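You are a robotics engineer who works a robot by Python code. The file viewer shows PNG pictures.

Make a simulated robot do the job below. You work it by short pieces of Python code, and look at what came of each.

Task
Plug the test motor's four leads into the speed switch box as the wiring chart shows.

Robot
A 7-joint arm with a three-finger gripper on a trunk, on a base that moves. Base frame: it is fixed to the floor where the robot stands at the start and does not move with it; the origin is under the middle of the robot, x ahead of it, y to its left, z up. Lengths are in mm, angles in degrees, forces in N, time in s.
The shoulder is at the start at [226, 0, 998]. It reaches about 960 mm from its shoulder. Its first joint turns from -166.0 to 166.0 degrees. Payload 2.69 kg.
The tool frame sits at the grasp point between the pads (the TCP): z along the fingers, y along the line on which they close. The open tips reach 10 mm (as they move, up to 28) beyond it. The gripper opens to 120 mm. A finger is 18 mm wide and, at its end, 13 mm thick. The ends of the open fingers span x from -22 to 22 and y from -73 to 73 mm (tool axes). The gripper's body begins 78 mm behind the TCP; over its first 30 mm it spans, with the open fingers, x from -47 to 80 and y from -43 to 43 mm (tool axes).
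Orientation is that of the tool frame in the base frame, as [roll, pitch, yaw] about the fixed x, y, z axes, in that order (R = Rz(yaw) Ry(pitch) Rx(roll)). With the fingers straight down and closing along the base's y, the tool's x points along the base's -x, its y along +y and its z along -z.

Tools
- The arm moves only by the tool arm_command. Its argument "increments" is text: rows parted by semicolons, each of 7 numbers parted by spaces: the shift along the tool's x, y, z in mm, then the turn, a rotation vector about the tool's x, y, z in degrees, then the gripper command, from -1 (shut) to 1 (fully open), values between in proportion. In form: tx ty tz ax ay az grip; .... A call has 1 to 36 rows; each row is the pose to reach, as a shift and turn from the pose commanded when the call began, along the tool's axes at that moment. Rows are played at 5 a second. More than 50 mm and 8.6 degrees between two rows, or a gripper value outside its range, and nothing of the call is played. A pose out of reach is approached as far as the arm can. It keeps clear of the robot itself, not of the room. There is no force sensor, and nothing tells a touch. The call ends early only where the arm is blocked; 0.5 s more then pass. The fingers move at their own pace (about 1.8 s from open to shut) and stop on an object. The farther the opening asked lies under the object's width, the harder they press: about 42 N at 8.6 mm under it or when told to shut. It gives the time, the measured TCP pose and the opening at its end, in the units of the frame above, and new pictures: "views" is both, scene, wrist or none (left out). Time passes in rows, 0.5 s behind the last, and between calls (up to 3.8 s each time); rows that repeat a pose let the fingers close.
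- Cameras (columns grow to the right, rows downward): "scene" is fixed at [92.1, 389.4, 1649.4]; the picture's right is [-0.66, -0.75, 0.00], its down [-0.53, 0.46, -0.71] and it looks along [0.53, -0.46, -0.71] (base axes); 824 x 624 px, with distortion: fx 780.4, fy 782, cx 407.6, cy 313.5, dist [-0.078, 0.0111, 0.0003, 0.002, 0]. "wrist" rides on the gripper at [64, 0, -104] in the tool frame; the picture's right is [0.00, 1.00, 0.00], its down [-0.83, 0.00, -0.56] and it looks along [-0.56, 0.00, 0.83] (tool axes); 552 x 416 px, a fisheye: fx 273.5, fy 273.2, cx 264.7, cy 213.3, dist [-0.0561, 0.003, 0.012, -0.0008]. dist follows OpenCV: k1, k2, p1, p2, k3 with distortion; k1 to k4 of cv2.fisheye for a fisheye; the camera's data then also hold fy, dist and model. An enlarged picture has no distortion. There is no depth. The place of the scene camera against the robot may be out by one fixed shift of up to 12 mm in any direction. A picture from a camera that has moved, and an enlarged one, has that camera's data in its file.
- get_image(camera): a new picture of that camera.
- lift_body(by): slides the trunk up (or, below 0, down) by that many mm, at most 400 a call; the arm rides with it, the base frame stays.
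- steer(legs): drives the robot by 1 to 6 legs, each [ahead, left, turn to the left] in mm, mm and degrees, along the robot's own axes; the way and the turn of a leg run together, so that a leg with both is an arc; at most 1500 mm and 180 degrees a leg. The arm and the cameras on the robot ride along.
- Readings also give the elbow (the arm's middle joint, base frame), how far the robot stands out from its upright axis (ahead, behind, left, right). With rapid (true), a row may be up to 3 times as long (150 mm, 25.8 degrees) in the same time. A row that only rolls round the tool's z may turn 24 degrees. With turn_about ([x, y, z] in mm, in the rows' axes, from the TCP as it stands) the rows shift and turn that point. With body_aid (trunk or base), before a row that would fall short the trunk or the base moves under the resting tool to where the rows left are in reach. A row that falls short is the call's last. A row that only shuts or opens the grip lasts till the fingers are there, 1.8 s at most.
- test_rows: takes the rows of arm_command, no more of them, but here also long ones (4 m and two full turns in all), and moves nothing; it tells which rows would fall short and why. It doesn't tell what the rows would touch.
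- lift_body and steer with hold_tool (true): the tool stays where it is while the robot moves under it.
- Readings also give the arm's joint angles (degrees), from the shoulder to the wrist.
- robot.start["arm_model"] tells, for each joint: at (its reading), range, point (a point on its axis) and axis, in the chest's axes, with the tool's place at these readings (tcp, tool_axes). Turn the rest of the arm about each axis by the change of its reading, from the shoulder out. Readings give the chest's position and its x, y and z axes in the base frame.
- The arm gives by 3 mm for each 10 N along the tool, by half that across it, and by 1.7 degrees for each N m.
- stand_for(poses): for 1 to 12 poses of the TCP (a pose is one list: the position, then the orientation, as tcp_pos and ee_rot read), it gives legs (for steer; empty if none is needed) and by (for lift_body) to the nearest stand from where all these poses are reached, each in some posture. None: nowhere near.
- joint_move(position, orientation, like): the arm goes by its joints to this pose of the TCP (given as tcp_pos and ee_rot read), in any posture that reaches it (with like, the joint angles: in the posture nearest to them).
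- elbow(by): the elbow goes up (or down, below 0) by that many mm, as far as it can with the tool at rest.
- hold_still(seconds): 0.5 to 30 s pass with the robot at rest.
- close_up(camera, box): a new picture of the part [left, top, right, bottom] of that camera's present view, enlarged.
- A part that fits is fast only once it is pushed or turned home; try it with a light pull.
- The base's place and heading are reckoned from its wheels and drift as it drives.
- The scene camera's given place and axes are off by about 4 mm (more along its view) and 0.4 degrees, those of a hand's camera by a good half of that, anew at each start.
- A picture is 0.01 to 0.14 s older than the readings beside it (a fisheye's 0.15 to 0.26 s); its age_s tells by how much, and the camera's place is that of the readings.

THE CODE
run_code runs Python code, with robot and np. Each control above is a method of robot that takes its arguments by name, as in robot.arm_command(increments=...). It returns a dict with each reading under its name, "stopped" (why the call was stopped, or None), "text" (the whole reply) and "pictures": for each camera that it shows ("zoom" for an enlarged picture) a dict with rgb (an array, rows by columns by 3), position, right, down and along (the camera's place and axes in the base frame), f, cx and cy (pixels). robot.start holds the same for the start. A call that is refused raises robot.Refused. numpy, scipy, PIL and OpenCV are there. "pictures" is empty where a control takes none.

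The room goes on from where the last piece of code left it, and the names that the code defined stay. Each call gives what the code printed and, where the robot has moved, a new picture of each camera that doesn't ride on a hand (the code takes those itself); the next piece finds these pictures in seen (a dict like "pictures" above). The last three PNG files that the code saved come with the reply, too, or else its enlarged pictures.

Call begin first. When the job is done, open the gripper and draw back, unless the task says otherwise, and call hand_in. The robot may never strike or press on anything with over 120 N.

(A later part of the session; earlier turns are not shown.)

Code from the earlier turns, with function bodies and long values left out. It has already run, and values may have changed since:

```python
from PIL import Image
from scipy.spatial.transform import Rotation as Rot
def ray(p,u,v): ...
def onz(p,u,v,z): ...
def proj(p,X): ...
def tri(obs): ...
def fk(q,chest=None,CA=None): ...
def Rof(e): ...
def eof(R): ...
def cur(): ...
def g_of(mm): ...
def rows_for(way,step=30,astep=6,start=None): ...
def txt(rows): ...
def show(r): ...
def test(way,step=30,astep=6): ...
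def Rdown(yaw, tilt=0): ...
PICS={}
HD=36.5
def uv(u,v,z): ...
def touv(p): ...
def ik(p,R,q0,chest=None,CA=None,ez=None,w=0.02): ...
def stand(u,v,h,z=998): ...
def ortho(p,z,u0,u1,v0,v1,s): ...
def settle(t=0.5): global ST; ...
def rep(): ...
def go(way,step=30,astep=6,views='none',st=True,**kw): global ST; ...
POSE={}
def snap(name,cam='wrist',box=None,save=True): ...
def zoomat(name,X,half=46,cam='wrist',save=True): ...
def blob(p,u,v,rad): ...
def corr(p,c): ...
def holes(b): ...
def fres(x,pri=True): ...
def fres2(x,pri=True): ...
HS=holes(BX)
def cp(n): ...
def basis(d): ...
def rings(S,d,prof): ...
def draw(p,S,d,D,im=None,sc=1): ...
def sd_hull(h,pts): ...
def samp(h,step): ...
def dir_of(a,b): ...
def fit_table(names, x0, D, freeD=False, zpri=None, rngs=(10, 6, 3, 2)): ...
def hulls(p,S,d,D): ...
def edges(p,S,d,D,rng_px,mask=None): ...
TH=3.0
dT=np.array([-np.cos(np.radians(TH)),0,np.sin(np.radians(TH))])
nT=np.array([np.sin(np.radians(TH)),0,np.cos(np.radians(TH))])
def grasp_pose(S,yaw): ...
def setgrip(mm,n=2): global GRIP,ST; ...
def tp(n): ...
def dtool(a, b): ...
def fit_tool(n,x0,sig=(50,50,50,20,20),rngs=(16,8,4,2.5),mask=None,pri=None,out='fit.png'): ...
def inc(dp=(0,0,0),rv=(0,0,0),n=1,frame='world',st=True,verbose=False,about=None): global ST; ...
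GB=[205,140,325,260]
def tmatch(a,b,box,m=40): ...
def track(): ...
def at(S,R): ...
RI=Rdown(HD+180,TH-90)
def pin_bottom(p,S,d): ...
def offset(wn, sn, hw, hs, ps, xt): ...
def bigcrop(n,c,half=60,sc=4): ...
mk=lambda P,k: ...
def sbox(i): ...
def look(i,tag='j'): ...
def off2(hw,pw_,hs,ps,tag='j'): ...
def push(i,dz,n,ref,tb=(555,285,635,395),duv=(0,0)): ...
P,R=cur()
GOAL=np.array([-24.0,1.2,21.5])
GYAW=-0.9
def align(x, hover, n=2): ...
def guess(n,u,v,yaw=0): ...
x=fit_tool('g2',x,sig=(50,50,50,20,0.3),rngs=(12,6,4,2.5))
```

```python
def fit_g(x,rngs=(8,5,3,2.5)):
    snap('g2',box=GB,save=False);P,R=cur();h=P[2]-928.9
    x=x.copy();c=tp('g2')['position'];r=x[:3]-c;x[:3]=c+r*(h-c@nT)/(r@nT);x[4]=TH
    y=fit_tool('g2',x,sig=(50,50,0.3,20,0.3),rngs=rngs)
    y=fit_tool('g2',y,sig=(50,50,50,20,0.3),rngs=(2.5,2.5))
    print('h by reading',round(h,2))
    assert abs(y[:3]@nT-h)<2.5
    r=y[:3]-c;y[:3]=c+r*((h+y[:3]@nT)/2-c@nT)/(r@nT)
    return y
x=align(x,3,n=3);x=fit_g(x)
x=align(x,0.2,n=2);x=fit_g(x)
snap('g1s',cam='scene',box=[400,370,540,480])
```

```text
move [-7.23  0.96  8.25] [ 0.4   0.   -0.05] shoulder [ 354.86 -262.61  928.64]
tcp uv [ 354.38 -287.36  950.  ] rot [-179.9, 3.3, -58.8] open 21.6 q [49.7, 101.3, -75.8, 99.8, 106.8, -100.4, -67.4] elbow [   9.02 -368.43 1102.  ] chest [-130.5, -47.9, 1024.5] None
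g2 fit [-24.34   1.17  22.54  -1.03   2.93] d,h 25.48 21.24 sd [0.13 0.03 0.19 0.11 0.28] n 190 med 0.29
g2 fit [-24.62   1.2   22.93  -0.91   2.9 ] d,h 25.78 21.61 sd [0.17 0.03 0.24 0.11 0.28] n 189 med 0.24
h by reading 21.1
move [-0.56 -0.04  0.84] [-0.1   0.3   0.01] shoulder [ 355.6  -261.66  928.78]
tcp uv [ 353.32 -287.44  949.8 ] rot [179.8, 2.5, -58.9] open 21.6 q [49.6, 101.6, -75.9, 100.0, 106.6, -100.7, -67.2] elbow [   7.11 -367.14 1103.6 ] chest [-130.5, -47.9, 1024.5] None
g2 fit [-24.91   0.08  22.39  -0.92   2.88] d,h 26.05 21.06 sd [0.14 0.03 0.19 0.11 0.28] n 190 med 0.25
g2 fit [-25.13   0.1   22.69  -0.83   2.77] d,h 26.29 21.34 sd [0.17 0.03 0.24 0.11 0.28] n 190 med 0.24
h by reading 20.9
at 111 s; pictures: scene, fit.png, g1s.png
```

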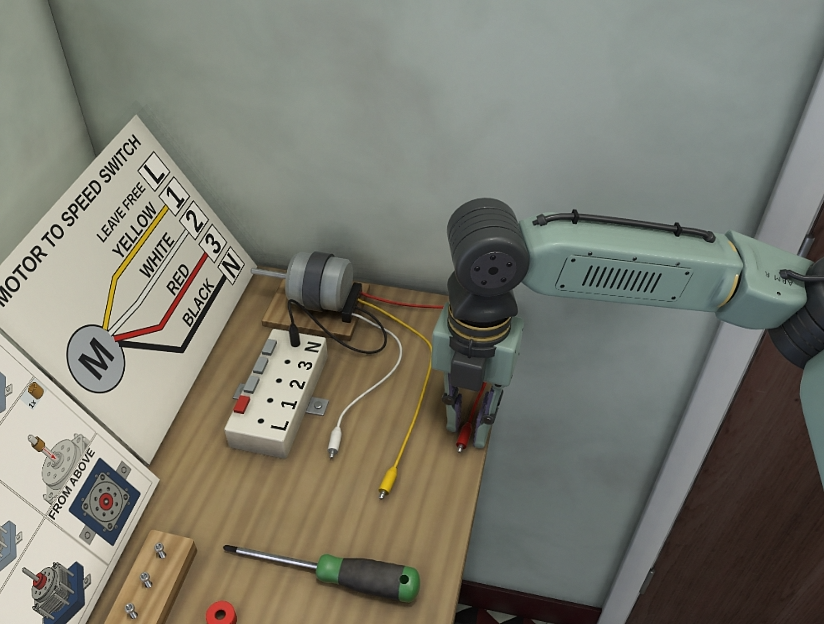

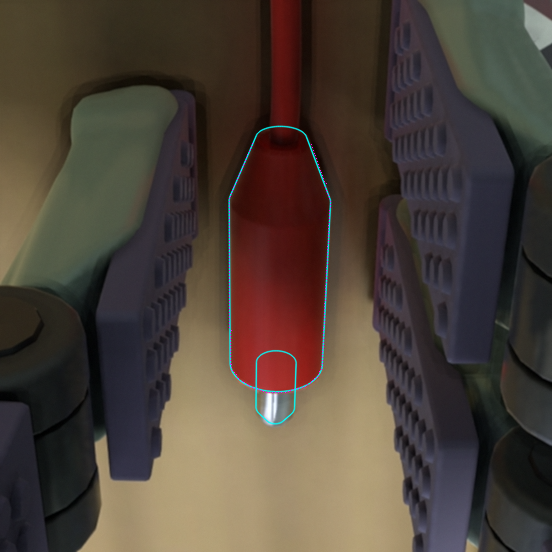

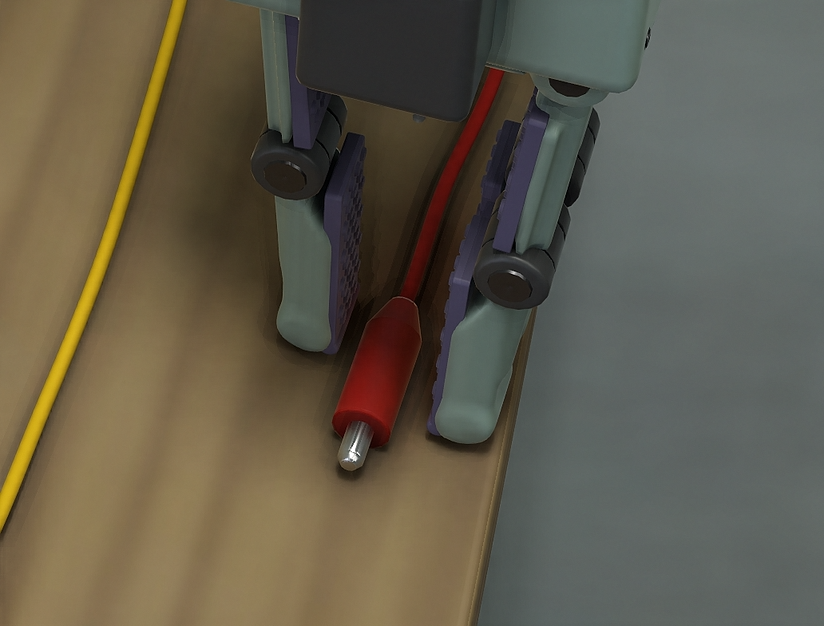

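```python
inc(dp=np.array([0,-1.0,0])+0.6*dT,frame='tool',verbose=True);x[:3]-=np.array([0,-1.0,0])+0.6*dT
x=fit_g(x);P,R=cur();tilt_red=np.degrees(np.arcsin((R@[-1,0,0])[2]));print('tilt',tilt_red)
setgrip(8,3);setgrip(None,3)
P,R=cur();go([(P+uv(3,-3,25),R)],step=12)
snap('h3',box=GB,save=False)
xt=fit_tool('h3',[x[0],1.2,x[2],-0.9,TH],sig=(50,50,0.4,5,0.3),rngs=(6,4,2.5),mask=mk)
```

```text
tcp uv [ 355.74 -286.87  950.1 ] rot [179.9, 2.5, -58.8] open 21.6 q [49.4, 101.6, -76.0, 99.7, 106.5, -100.7, -67.2] elbow [  10.04 -368.56 1104.2 ] chest [-130.5, -47.9, 1024.5] None
g2 fit [-24.54   1.53  22.52  -0.95   2.84] d,h 25.69 21.2 sd [0.14 0.03 0.19 0.11 0.28] n 190 med 0.38
g2 fit [-24.58   1.53  22.55  -0.95   2.69] d,h 25.72 21.23 sd [0.17 0.03 0.24 0.11 0.28] n 190 med 0.28
h by reading 21.2
tilt 2.5
tcp uv [ 355.74 -286.87  950.1 ] rot [179.9, 2.5, -58.8] open 12.0 q [49.4, 101.6, -76.0, 99.7, 106.5, -100.7, -67.2] elbow [  10.04 -368.56 1104.2 ] chest [-130.5, -47.9, 1024.5] None
tcp uv [ 355.74 -286.87  950.1 ] rot [179.9, 2.5, -58.8] open 12.0 q [49.4, 101.6, -76.0, 99.7, 106.5, -100.7, -67.2] elbow [  10.04 -368.56 1104.2 ] chest [-130.5, -47.9, 1024.5] None
tcp uv [ 357.86 -289.56  974.9 ] rot [179.9, 2.5, -58.8] open 12.0 q [48.6, 103.9, -74.6, 96.9, 108.6, -102.4, -68.3] elbow [  13.03 -360.82 1117.9 ] chest [-129.5, -47.4, 1023.0] None
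h3 fit [-24.82   1.26  22.77  -0.64   3.07] d,h 25.97 21.44 sd [0.17 0.04 0.23 0.12 0.29] n 83 med 0.26
at 117 s; pictures: scene, fit.png
```

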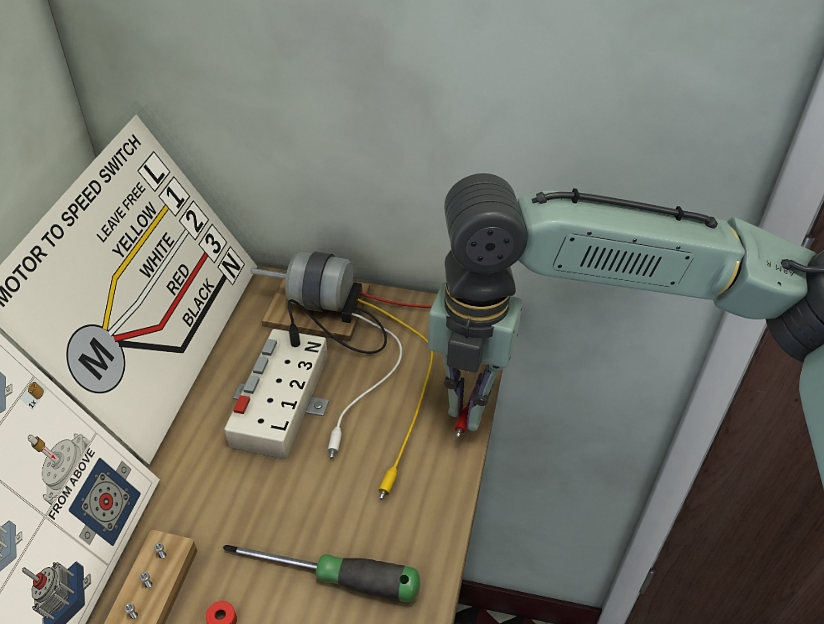

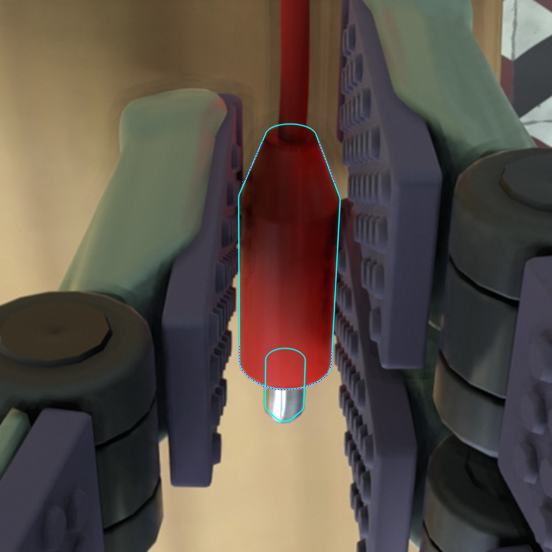

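```python
SH=xt[:3].copy();xt[3]=-0.4;xt[4]=2.7
RI=Rdown(HD+180,xt[4]-90)
go([at((400,-265,990),Rdown(HD+110,-10)),at((470,-275,1010),Rdown(HD+140,-45))],step=20,astep=5)
snap('h4')
go([at((525,-295,1005),Rdown(HD+165,-70)),at((558,-311,997),RI)],step=20,astep=5)
snap('i1');snap('i1z',box=GB,save=False);zoomat('i1s',HS[3]+[0,0,25],70,cam='scene')
Image.fromarray(np.hstack([np.pad(PICS['i1']['rgb'],((0,136),(0,0),(0,0))),PICS['i1z']['rgb']])).save('i1.png')
```

```text
tcp uv [ 472.13 -275.34 1043.3 ] rot [-180.0, -44.9, -3.5] open 12.0 q [44.1, 107.9, -72.7, 111.5, 70.0, -86.2, -106.2] elbow [  40.6  -349.63 1145.8 ] chest [-129.5, -47.4, 1023.1] None
tcp uv [ 536.22 -310.44 1025.7 ] rot [-180.0, -87.3, 36.7] open 12.0 q [58.7, 80.9, -81.9, 112.7, 33.1, -21.3, -129.7] elbow [ -47.53 -379.95  970.6 ] chest [-129.5, -47.4, 1023.1] None
at 124 s; pictures: scene, h4.png, i1s.png, i1.png
```

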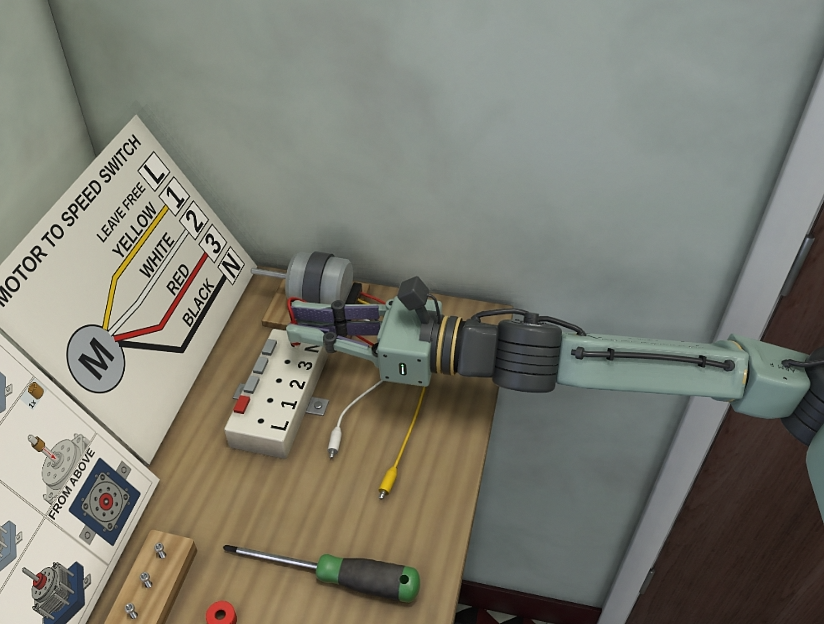

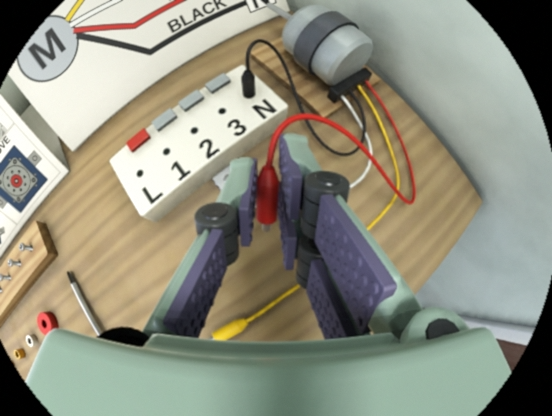

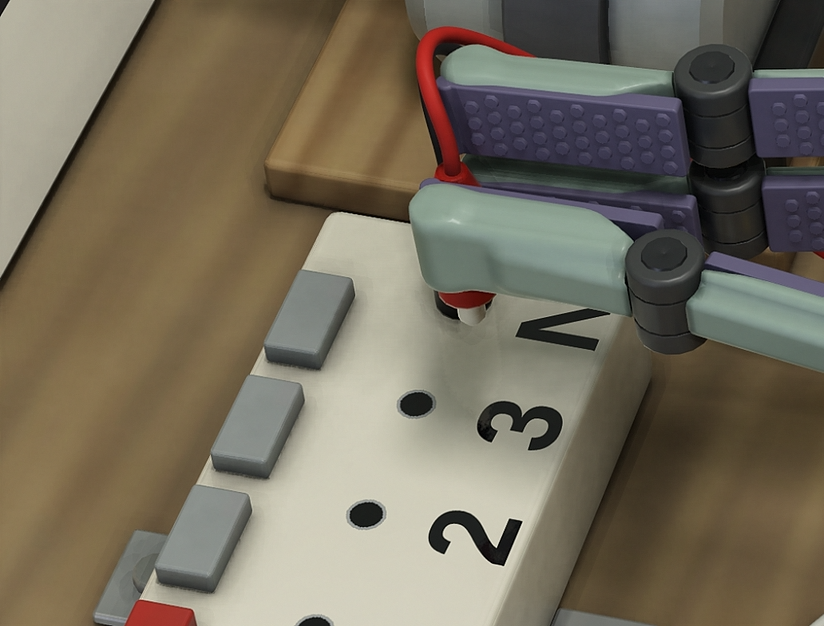

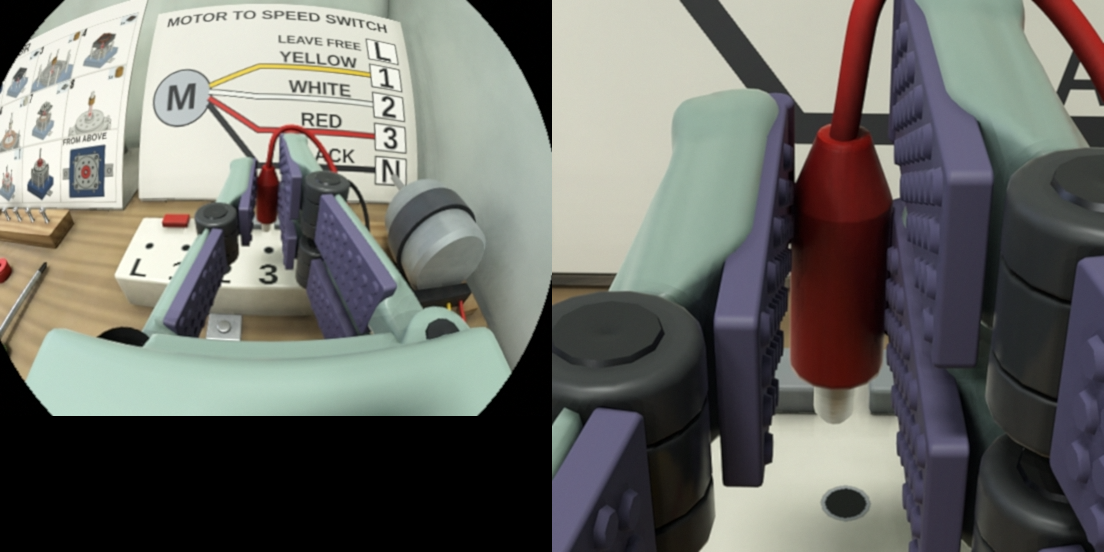

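```python
D=offset('i1z','i1s',np.array([293.5,503.]),np.array([416,404]),np.array([473,325.]),xt)
inc(dp=np.array([-D[0],-D[1],0]),n=3,verbose=True)
inc(dp=np.array([0,0,6-D[2]]),n=4,verbose=True)
look(3)
```

```text
pin - hole (u,v,z) [-15.77   1.84  30.88] res [ 0.07 -0.14 -0.07 -0.12] axis [ -0.    0.4 -57.3]
tcp uv [ 550.02 -310.96 1024.3 ] rot [-179.8, -87.3, 36.5] open 12.0 q [56.5, 81.1, -81.9, 110.3, 32.7, -21.0, -129.6] elbow [ -33.12 -377.3   971.5 ] chest [-129.5, -47.4, 1023.1] None
tcp uv [ 551.06 -311.73  998.7 ] rot [-179.9, -87.2, 36.6] open 12.0 q [56.7, 77.8, -83.4, 110.2, 29.7, -20.2, -130.1] elbow [ -35.66 -374.68  954.2 ] chest [-129.5, -47.4, 1023.1] None
at 127 s; pictures: scene, look.png, looks.png
```

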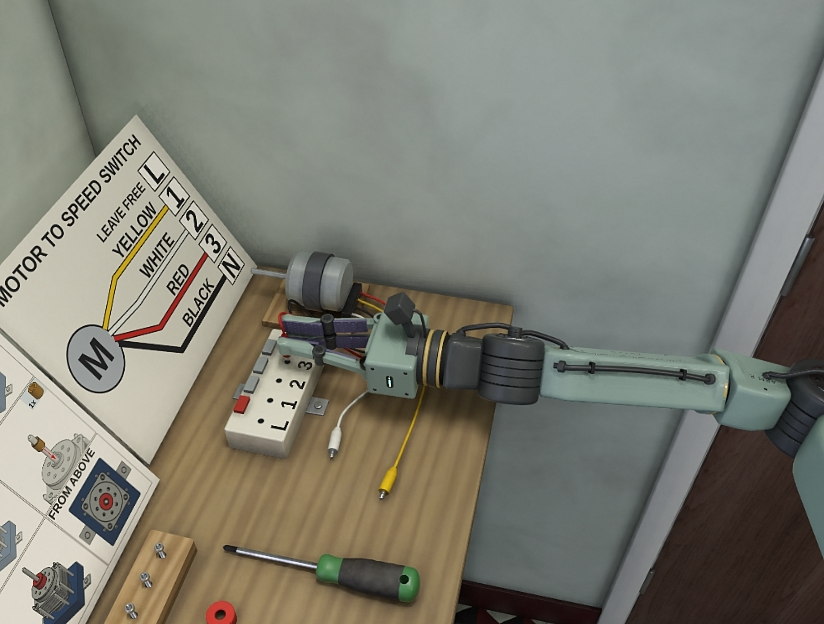

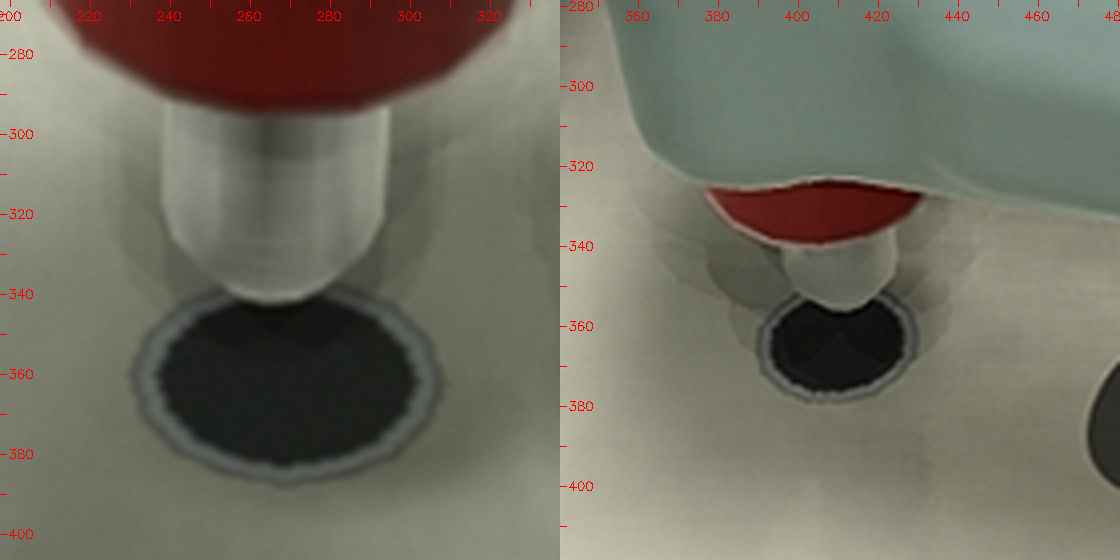

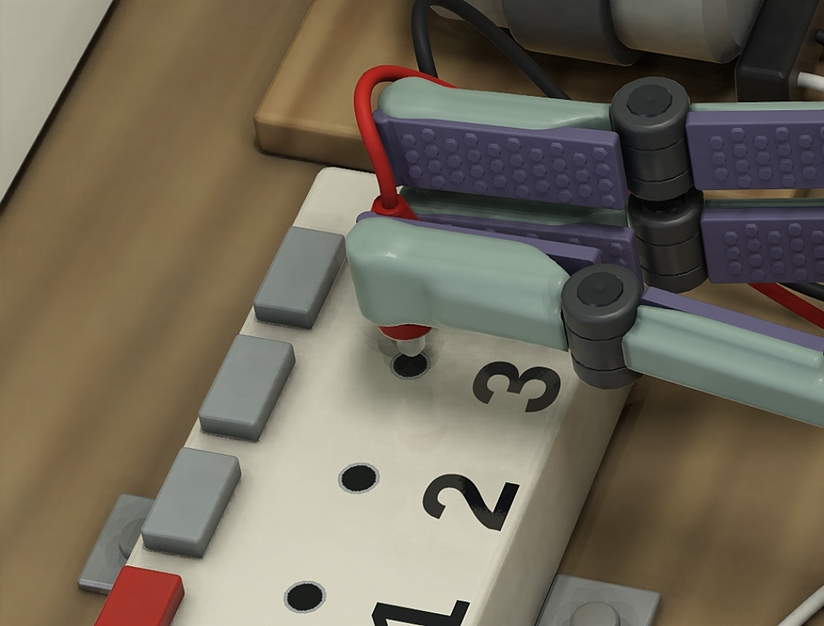

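```python
D=off2((269.3,362.0),(266,342.5),(409.7,364.3),(411,356.3))
inc(dp=np.array([-D[0],-D[1],0]),verbose=True)
inc(dp=np.array([0,0,-D[2]-1.5]),n=3,verbose=True)
look(3)
```

```text
pin - hole (u,v,z) [-0.73  0.33  4.26] res [-0.02  0.03  0.02  0.04] axis [ -0.1   0.4 -57.3]
tcp uv [ 551.78 -311.26  999.  ] rot [-180.0, -87.3, 36.6] open 12.0 q [56.6, 77.9, -83.3, 110.0, 29.7, -20.2, -130.0] elbow [ -33.76 -372.11  952.1 ] chest [-129.5, -47.4, 1023.1] None
tcp uv [ 552.76 -311.62  994.  ] rot [-179.4, -87.5, 36.0] open 12.0 q [56.8, 77.0, -83.7, 109.9, 29.0, -19.7, -130.2] elbow [ -33.63 -373.44  945.5 ] chest [-129.4, -47.3, 1023.1] None
at 130 s; pictures: scene, look.png, looks.png
```

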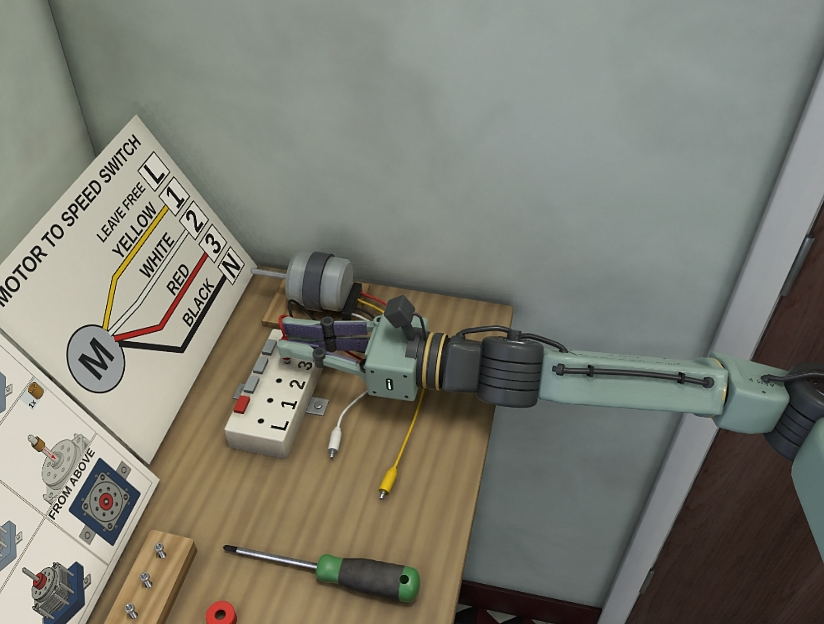

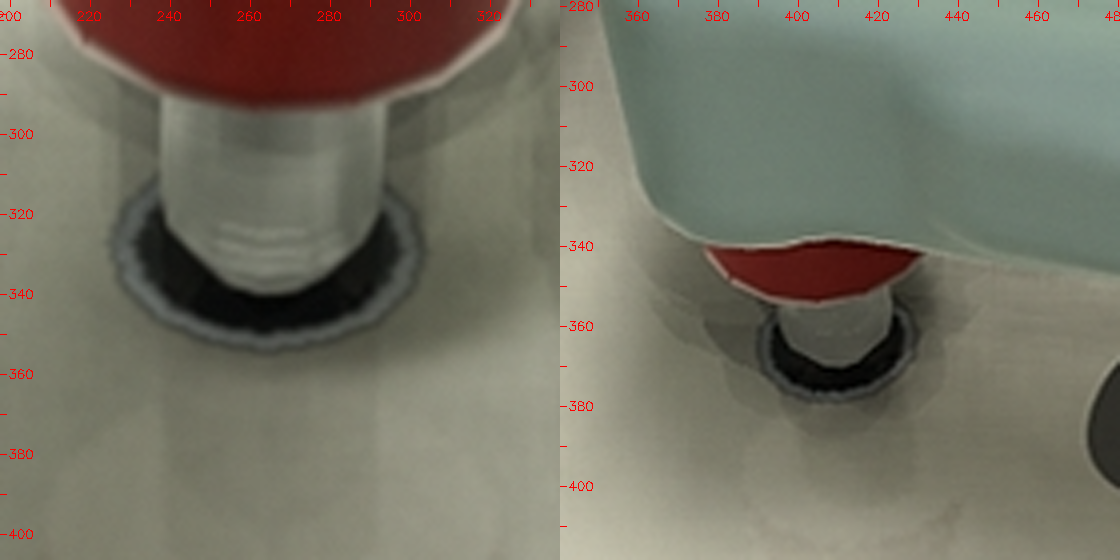

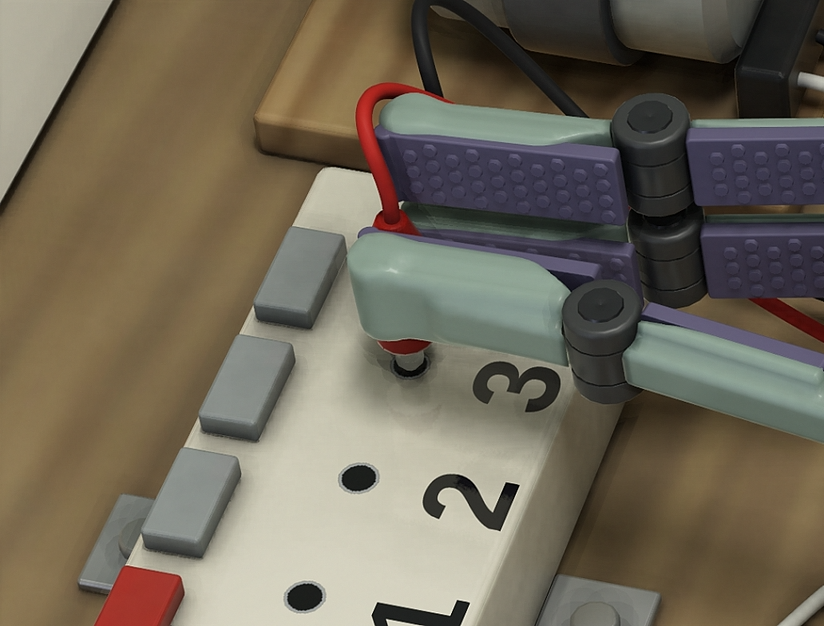

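```python
ref3=PICS['js']
push(3,2.2,3,ref3,tb=(335,245,455,335))
```

```text
tcp uv [ 551.6  -311.51  992.4 ] rot [-179.8, -87.8, 36.5] open 12.0 q [56.8, 76.7, -83.7, 109.9, 28.6, -19.6, -130.2] elbow [ -37.1  -375.61  943.7 ] chest [-129.5, -47.4, 1023.1] None
   finger moved (u,z) [-0.07 -1.01]
tcp uv [ 551.87 -312.32  990.6 ] rot [179.9, -87.6, 36.8] open 12.0 q [56.8, 76.5, -83.8, 109.9, 28.4, -19.6, -130.3] elbow [ -37.22 -368.55  942.  ] chest [-129.7, -47.4, 1023.1] None
   finger moved (u,z) [ 0.06 -2.28]
tcp uv [ 551.28 -311.77  988.  ] rot [178.9, -88.0, 37.8] open 12.0 q [56.8, 76.0, -83.8, 109.9, 28.0, -19.4, -130.4] elbow [ -32.43 -372.84  939.8 ] chest [-129.7, -47.4, 1023.1] None
   finger moved (u,z) [-0.13 -3.55]
at 133 s; pictures: scene, look.png, looks.png, push.png
```

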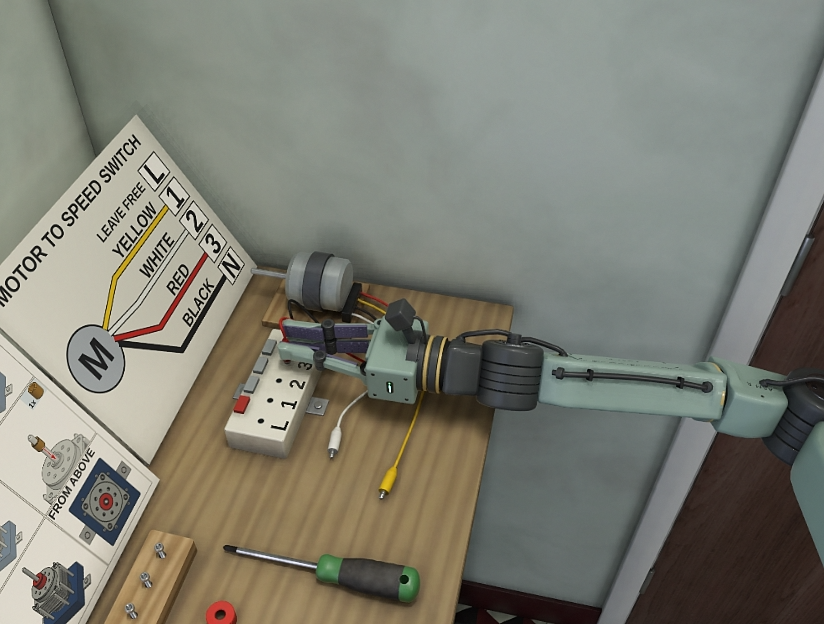

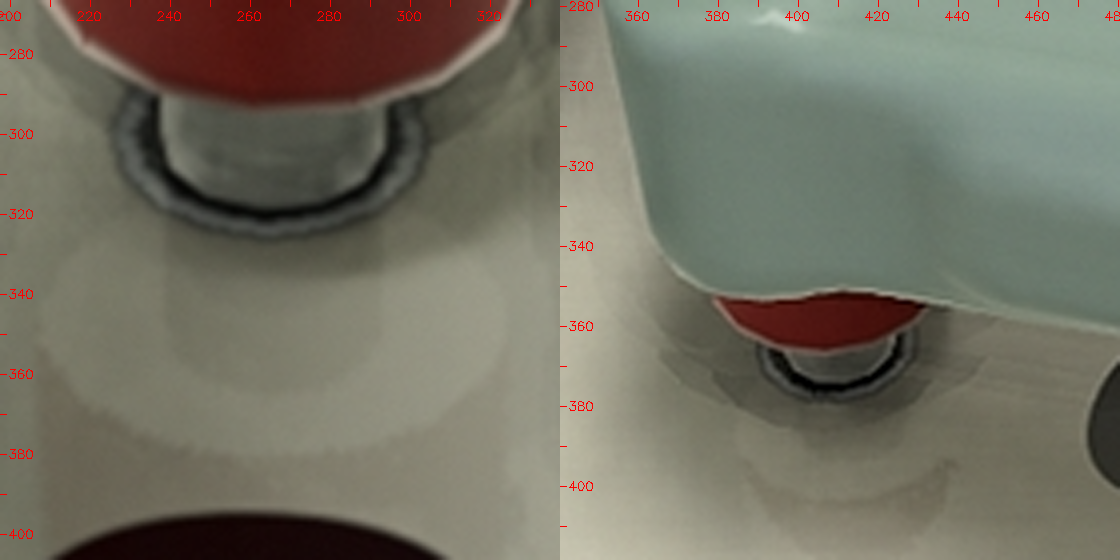

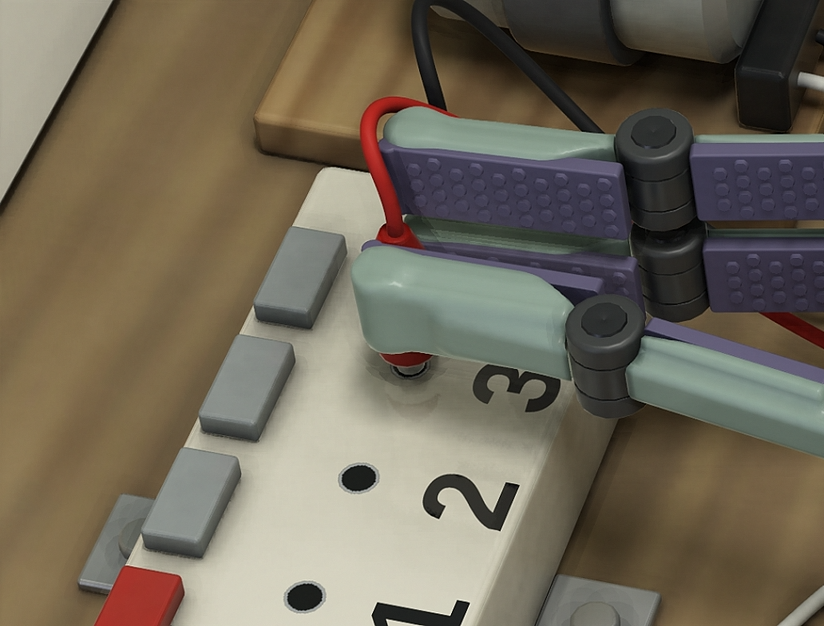

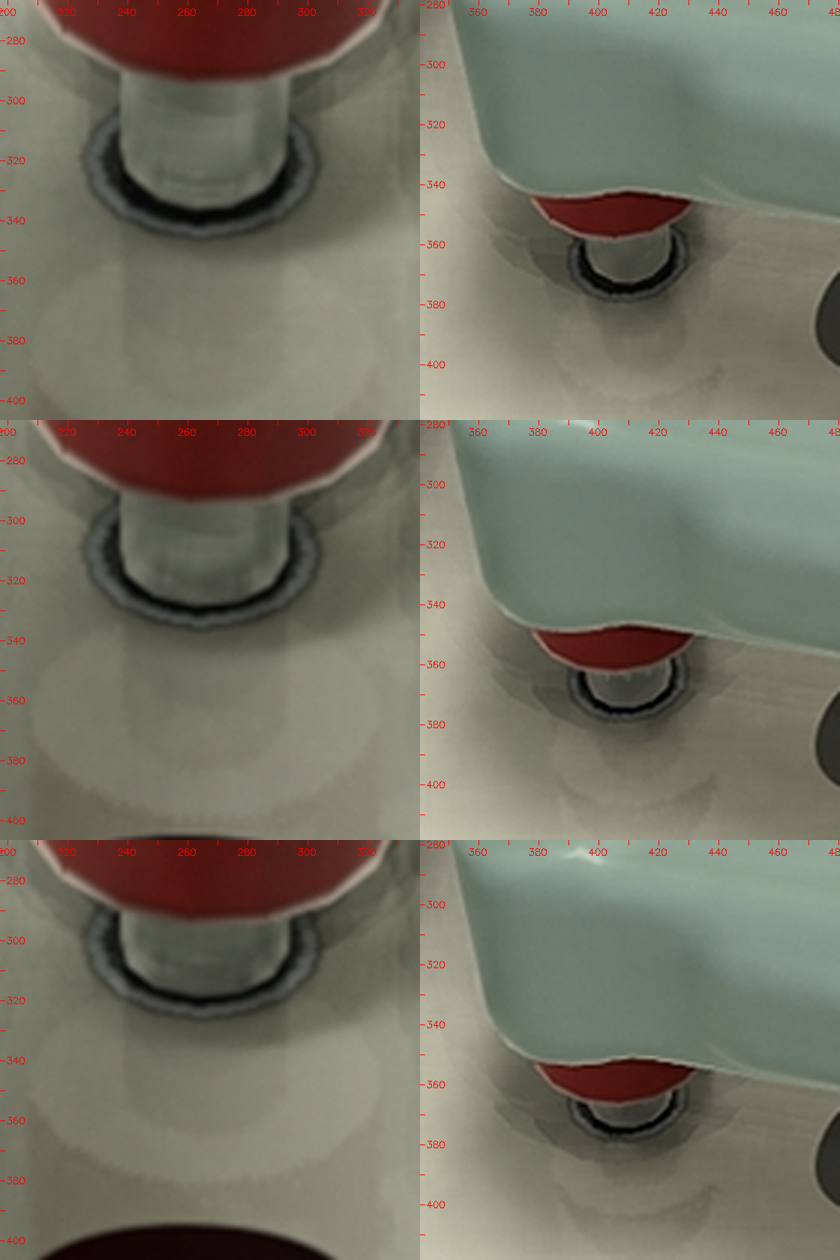

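```python
push(3,2.0,4,ref3,tb=(335,245,455,335))
```

```text
tcp uv [ 550.67 -311.93  989.5 ] rot [177.3, -87.9, 39.5] open 12.0 q [56.8, 75.8, -83.8, 109.9, 27.8, -19.4, -130.4] elbow [ -36.56 -374.88  938.4 ] chest [-129.9, -47.5, 1023.2] None
   finger moved (u,z) [-0.1  -4.14]
tcp uv [ 550.97 -312.03  987.8 ] rot [173.6, -88.3, 42.8] open 12.0 q [56.8, 75.3, -83.8, 109.8, 27.2, -19.2, -130.5] elbow [ -34.18 -372.17  934.1 ] chest [-130.9, -47.5, 1023.0] None
   finger moved (u,z) [-0.24 -5.28]
tcp uv [ 552.22 -311.34  984.3 ] rot [175.7, -88.1, 41.0] open 12.0 q [56.9, 75.1, -84.1, 109.8, 27.1, -19.2, -130.5] elbow [ -32.66 -371.3   933.4 ] chest [-130.7, -47.5, 1023.0] None
   finger moved (u,z) [-0.18 -8.94]
tcp uv [ 552.06 -311.22  982.4 ] rot [174.2, -88.2, 42.5] open 12.0 q [56.9, 74.9, -84.1, 109.8, 26.8, -19.1, -130.5] elbow [ -35.39 -367.42  931.4 ] chest [-130.9, -47.5, 1023.0] None
   finger moved (u,z) [-0.21 -9.69]
at 137 s; pictures: scene, look.png, looks.png, push.png
```

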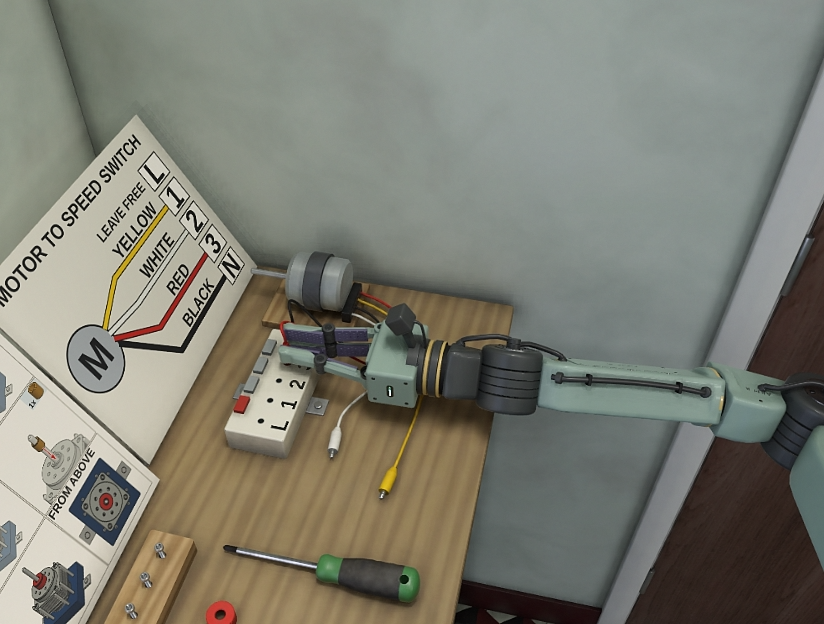

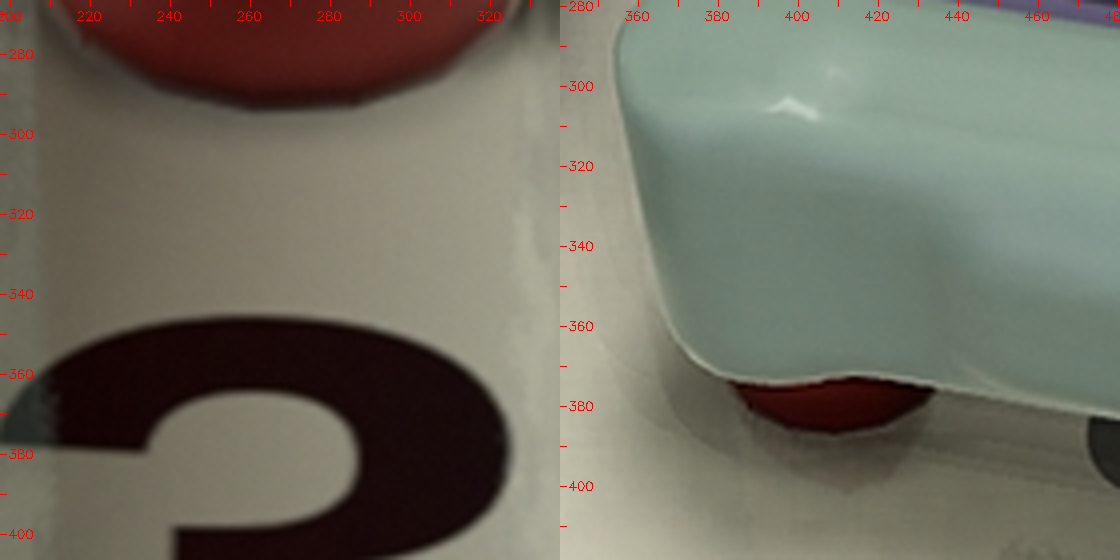

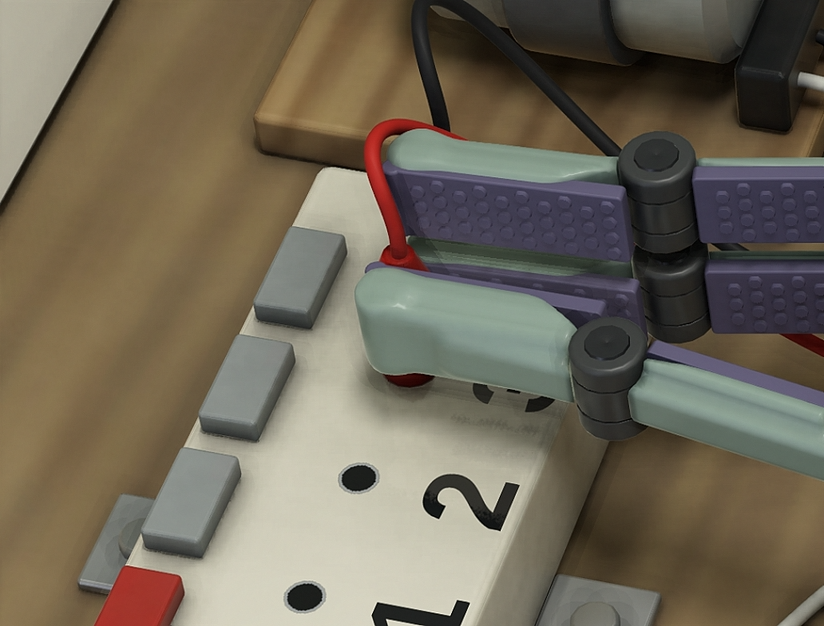

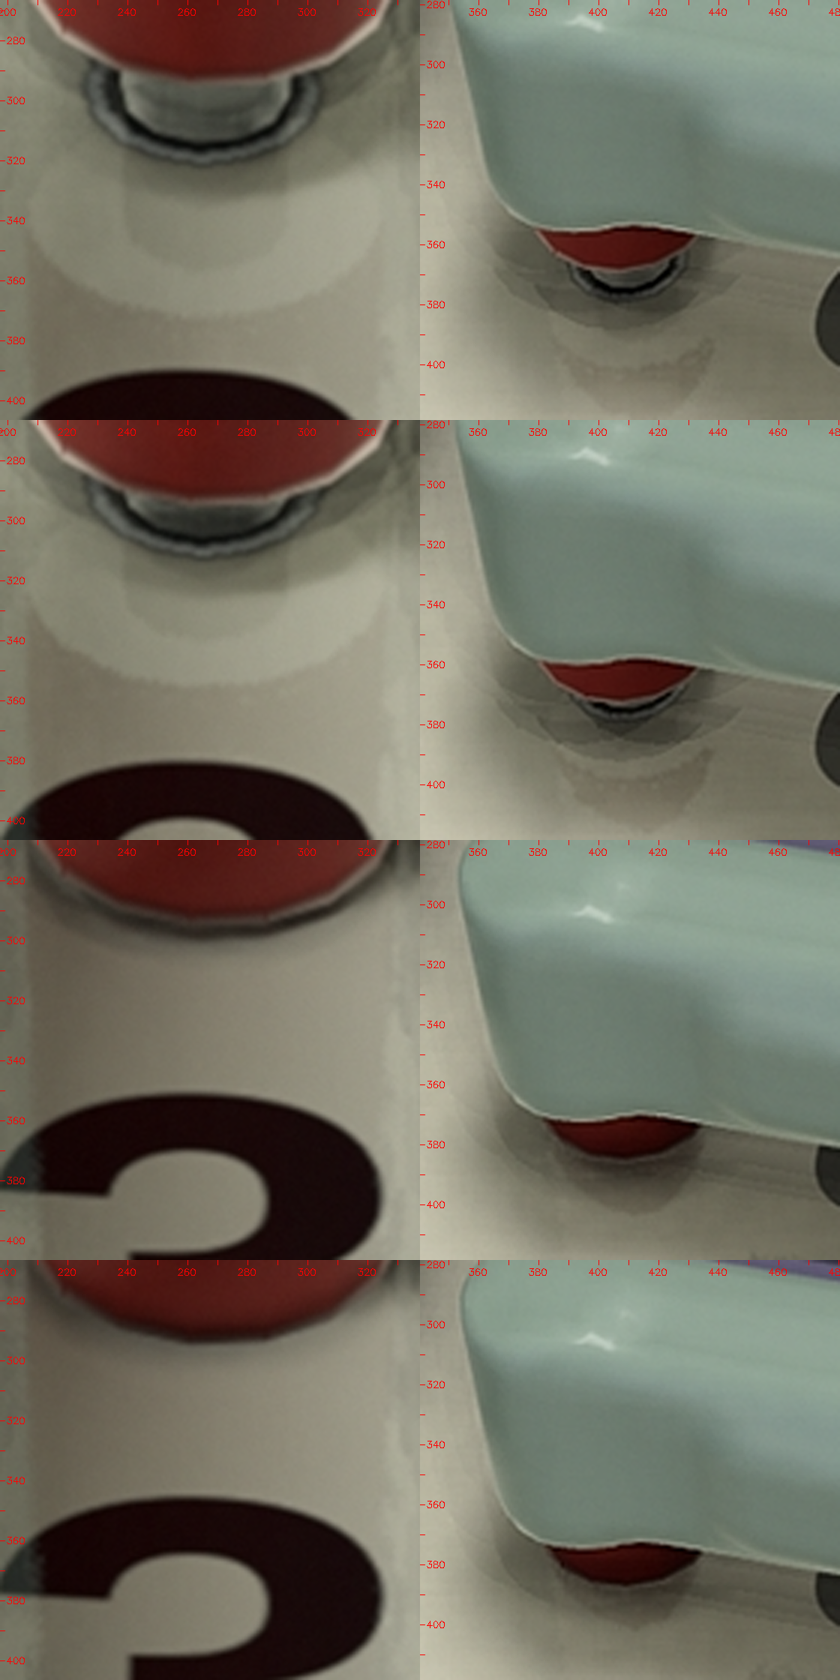

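```python
refH=PICS['js'];refHw=PICS['jw']
push(3,-3.3,2,refH,tb=(335,280,455,365))
push(3,-1.1,1,refH,tb=(335,280,455,365))
print(tmatch(refHw['rgb'],PICS['jw']['rgb'],(215,335,320,420)))
inc(dp=[0,0,-1.1],verbose=True)
setgrip(17,3)
snap('r0',box=[190,150,350,310],save=False)
inc(dp=[-20,0,2],n=4,verbose=True)
snap('r1');snap('r1s',cam='scene',box=[230,250,430,400])
```

```text
tcp uv [ 552.44 -311.38  982.7 ] rot [-179.6, -87.6, 36.4] open 12.0 q [56.8, 75.9, -84.4, 109.7, 27.8, -19.2, -130.3] elbow [ -35.71 -372.9   934.5 ] chest [-130.6, -47.5, 1022.9] None
   finger moved (u,z) [0.29 0.26]
tcp uv [ 552.58 -311.36  982.8 ] rot [-178.8, -87.2, 35.5] open 12.0 q [56.8, 76.4, -84.4, 109.9, 28.1, -19.6, -130.1] elbow [ -35.64 -371.46  941.9 ] chest [-129.2, -47.7, 1021.7] None
   finger moved (u,z) [0.47 0.3 ]
tcp uv [ 552.45 -312.88  984.3 ] rot [-178.9, -87.0, 35.5] open 12.0 q [56.8, 76.8, -84.5, 109.9, 28.4, -19.7, -130.0] elbow [ -36.62 -375.46  947.5 ] chest [-129.0, -47.7, 1021.7] None
   finger moved (u,z) [0.59 0.14]
[-0.16  4.27]
tcp uv [ 552.45 -312.88  984.3 ] rot [-178.9, -86.9, 35.5] open 12.0 q [56.9, 76.8, -84.5, 109.9, 28.4, -19.6, -130.0] elbow [ -36.62 -375.46  947.5 ] chest [-128.9, -47.7, 1021.7] None
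tcp uv [ 551.62 -311.65  986.3 ] rot [-176.2, -87.4, 32.7] open 17.0 q [56.8, 76.2, -84.2, 109.9, 28.0, -19.5, -130.0] elbow [ -34.26 -374.47  941.8 ] chest [-129.4, -47.7, 1021.8] None
tcp uv [ 532.18 -311.19  988.1 ] rot [-176.3, -87.5, 32.9] open 17.0 q [60.1, 76.6, -84.9, 113.1, 28.3, -19.5, -129.6] elbow [ -57.16 -372.46  941.6 ] chest [-129.4, -47.7, 1021.8] None
at 144 s; pictures: scene, push.png, r1.png, r1s.png
```

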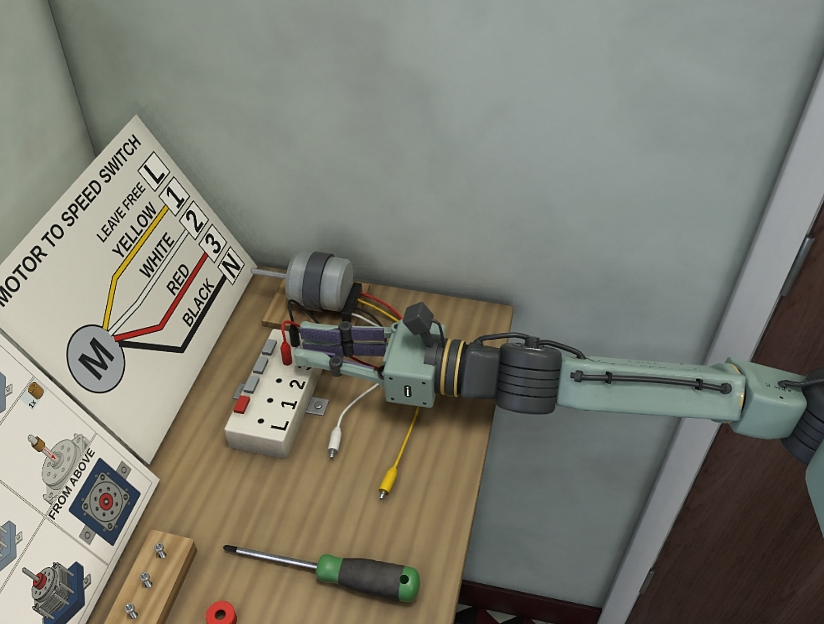

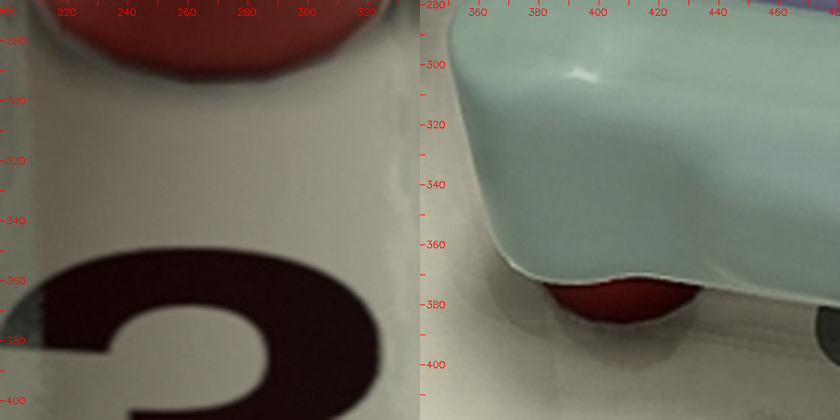

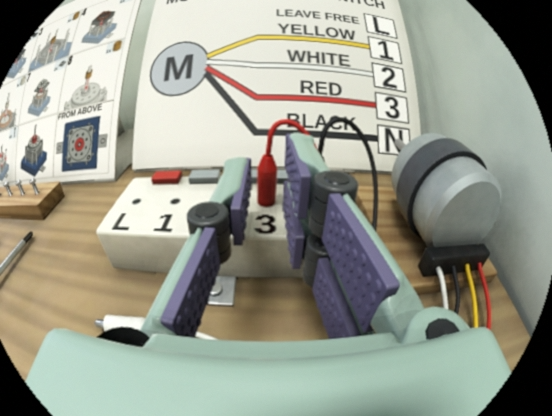

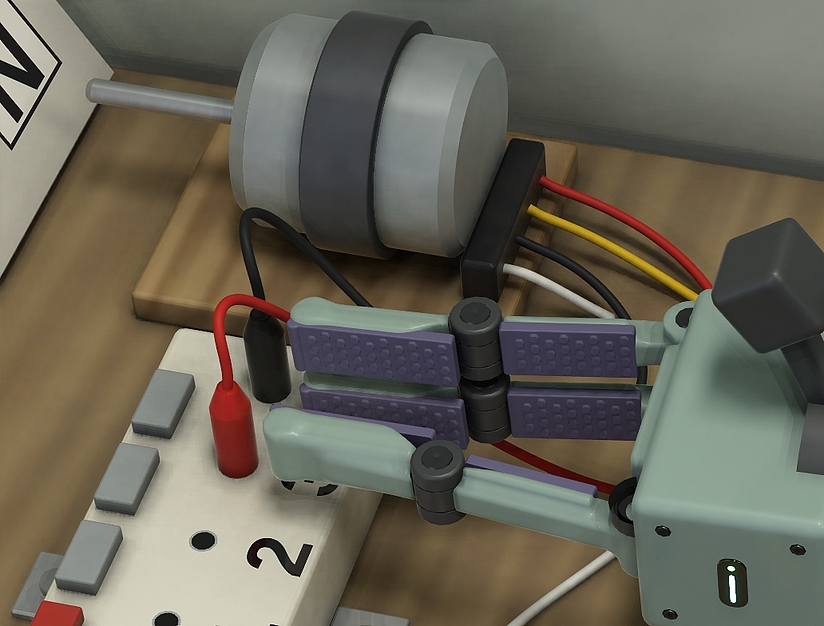

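```python
P,R=cur()
go([(P+uv(-8,14,8),R),(P+uv(-15,25,45),R),(uv(490,-255,1040),Rdown(HD+140,-45))],step=20,astep=6)
GRIP=g_of(22)
go([(uv(497,-245,1000),Rdown(HD+97,TH))],step=25,astep=6)
snap('e1');snap('e1z',box=[205,90,325,210]);snap('e1s',cam='scene',box=[230,240,530,480])
```

```text
tcp uv [ 488.82 -255.47 1040.6 ] rot [179.9, -45.0, -3.4] open 17.0 q [38.8, 104.6, -72.4, 110.1, 66.1, -90.2, -105.3] elbow [  69.2  -346.28 1122.  ] chest [-129.6, -48.8, 1026.3] None
tcp uv [ 499.03 -244.86  999.1 ] rot [179.7, 3.0, -46.5] open 21.6 q [21.8, 104.5, -76.6, 67.3, 101.9, -107.7, -83.7] elbow [ 161.19 -294.93 1118.1 ] chest [-129.9, -47.4, 1021.7] None
at 151 s; pictures: scene, e1.png, e1z.png, e1s.png
```

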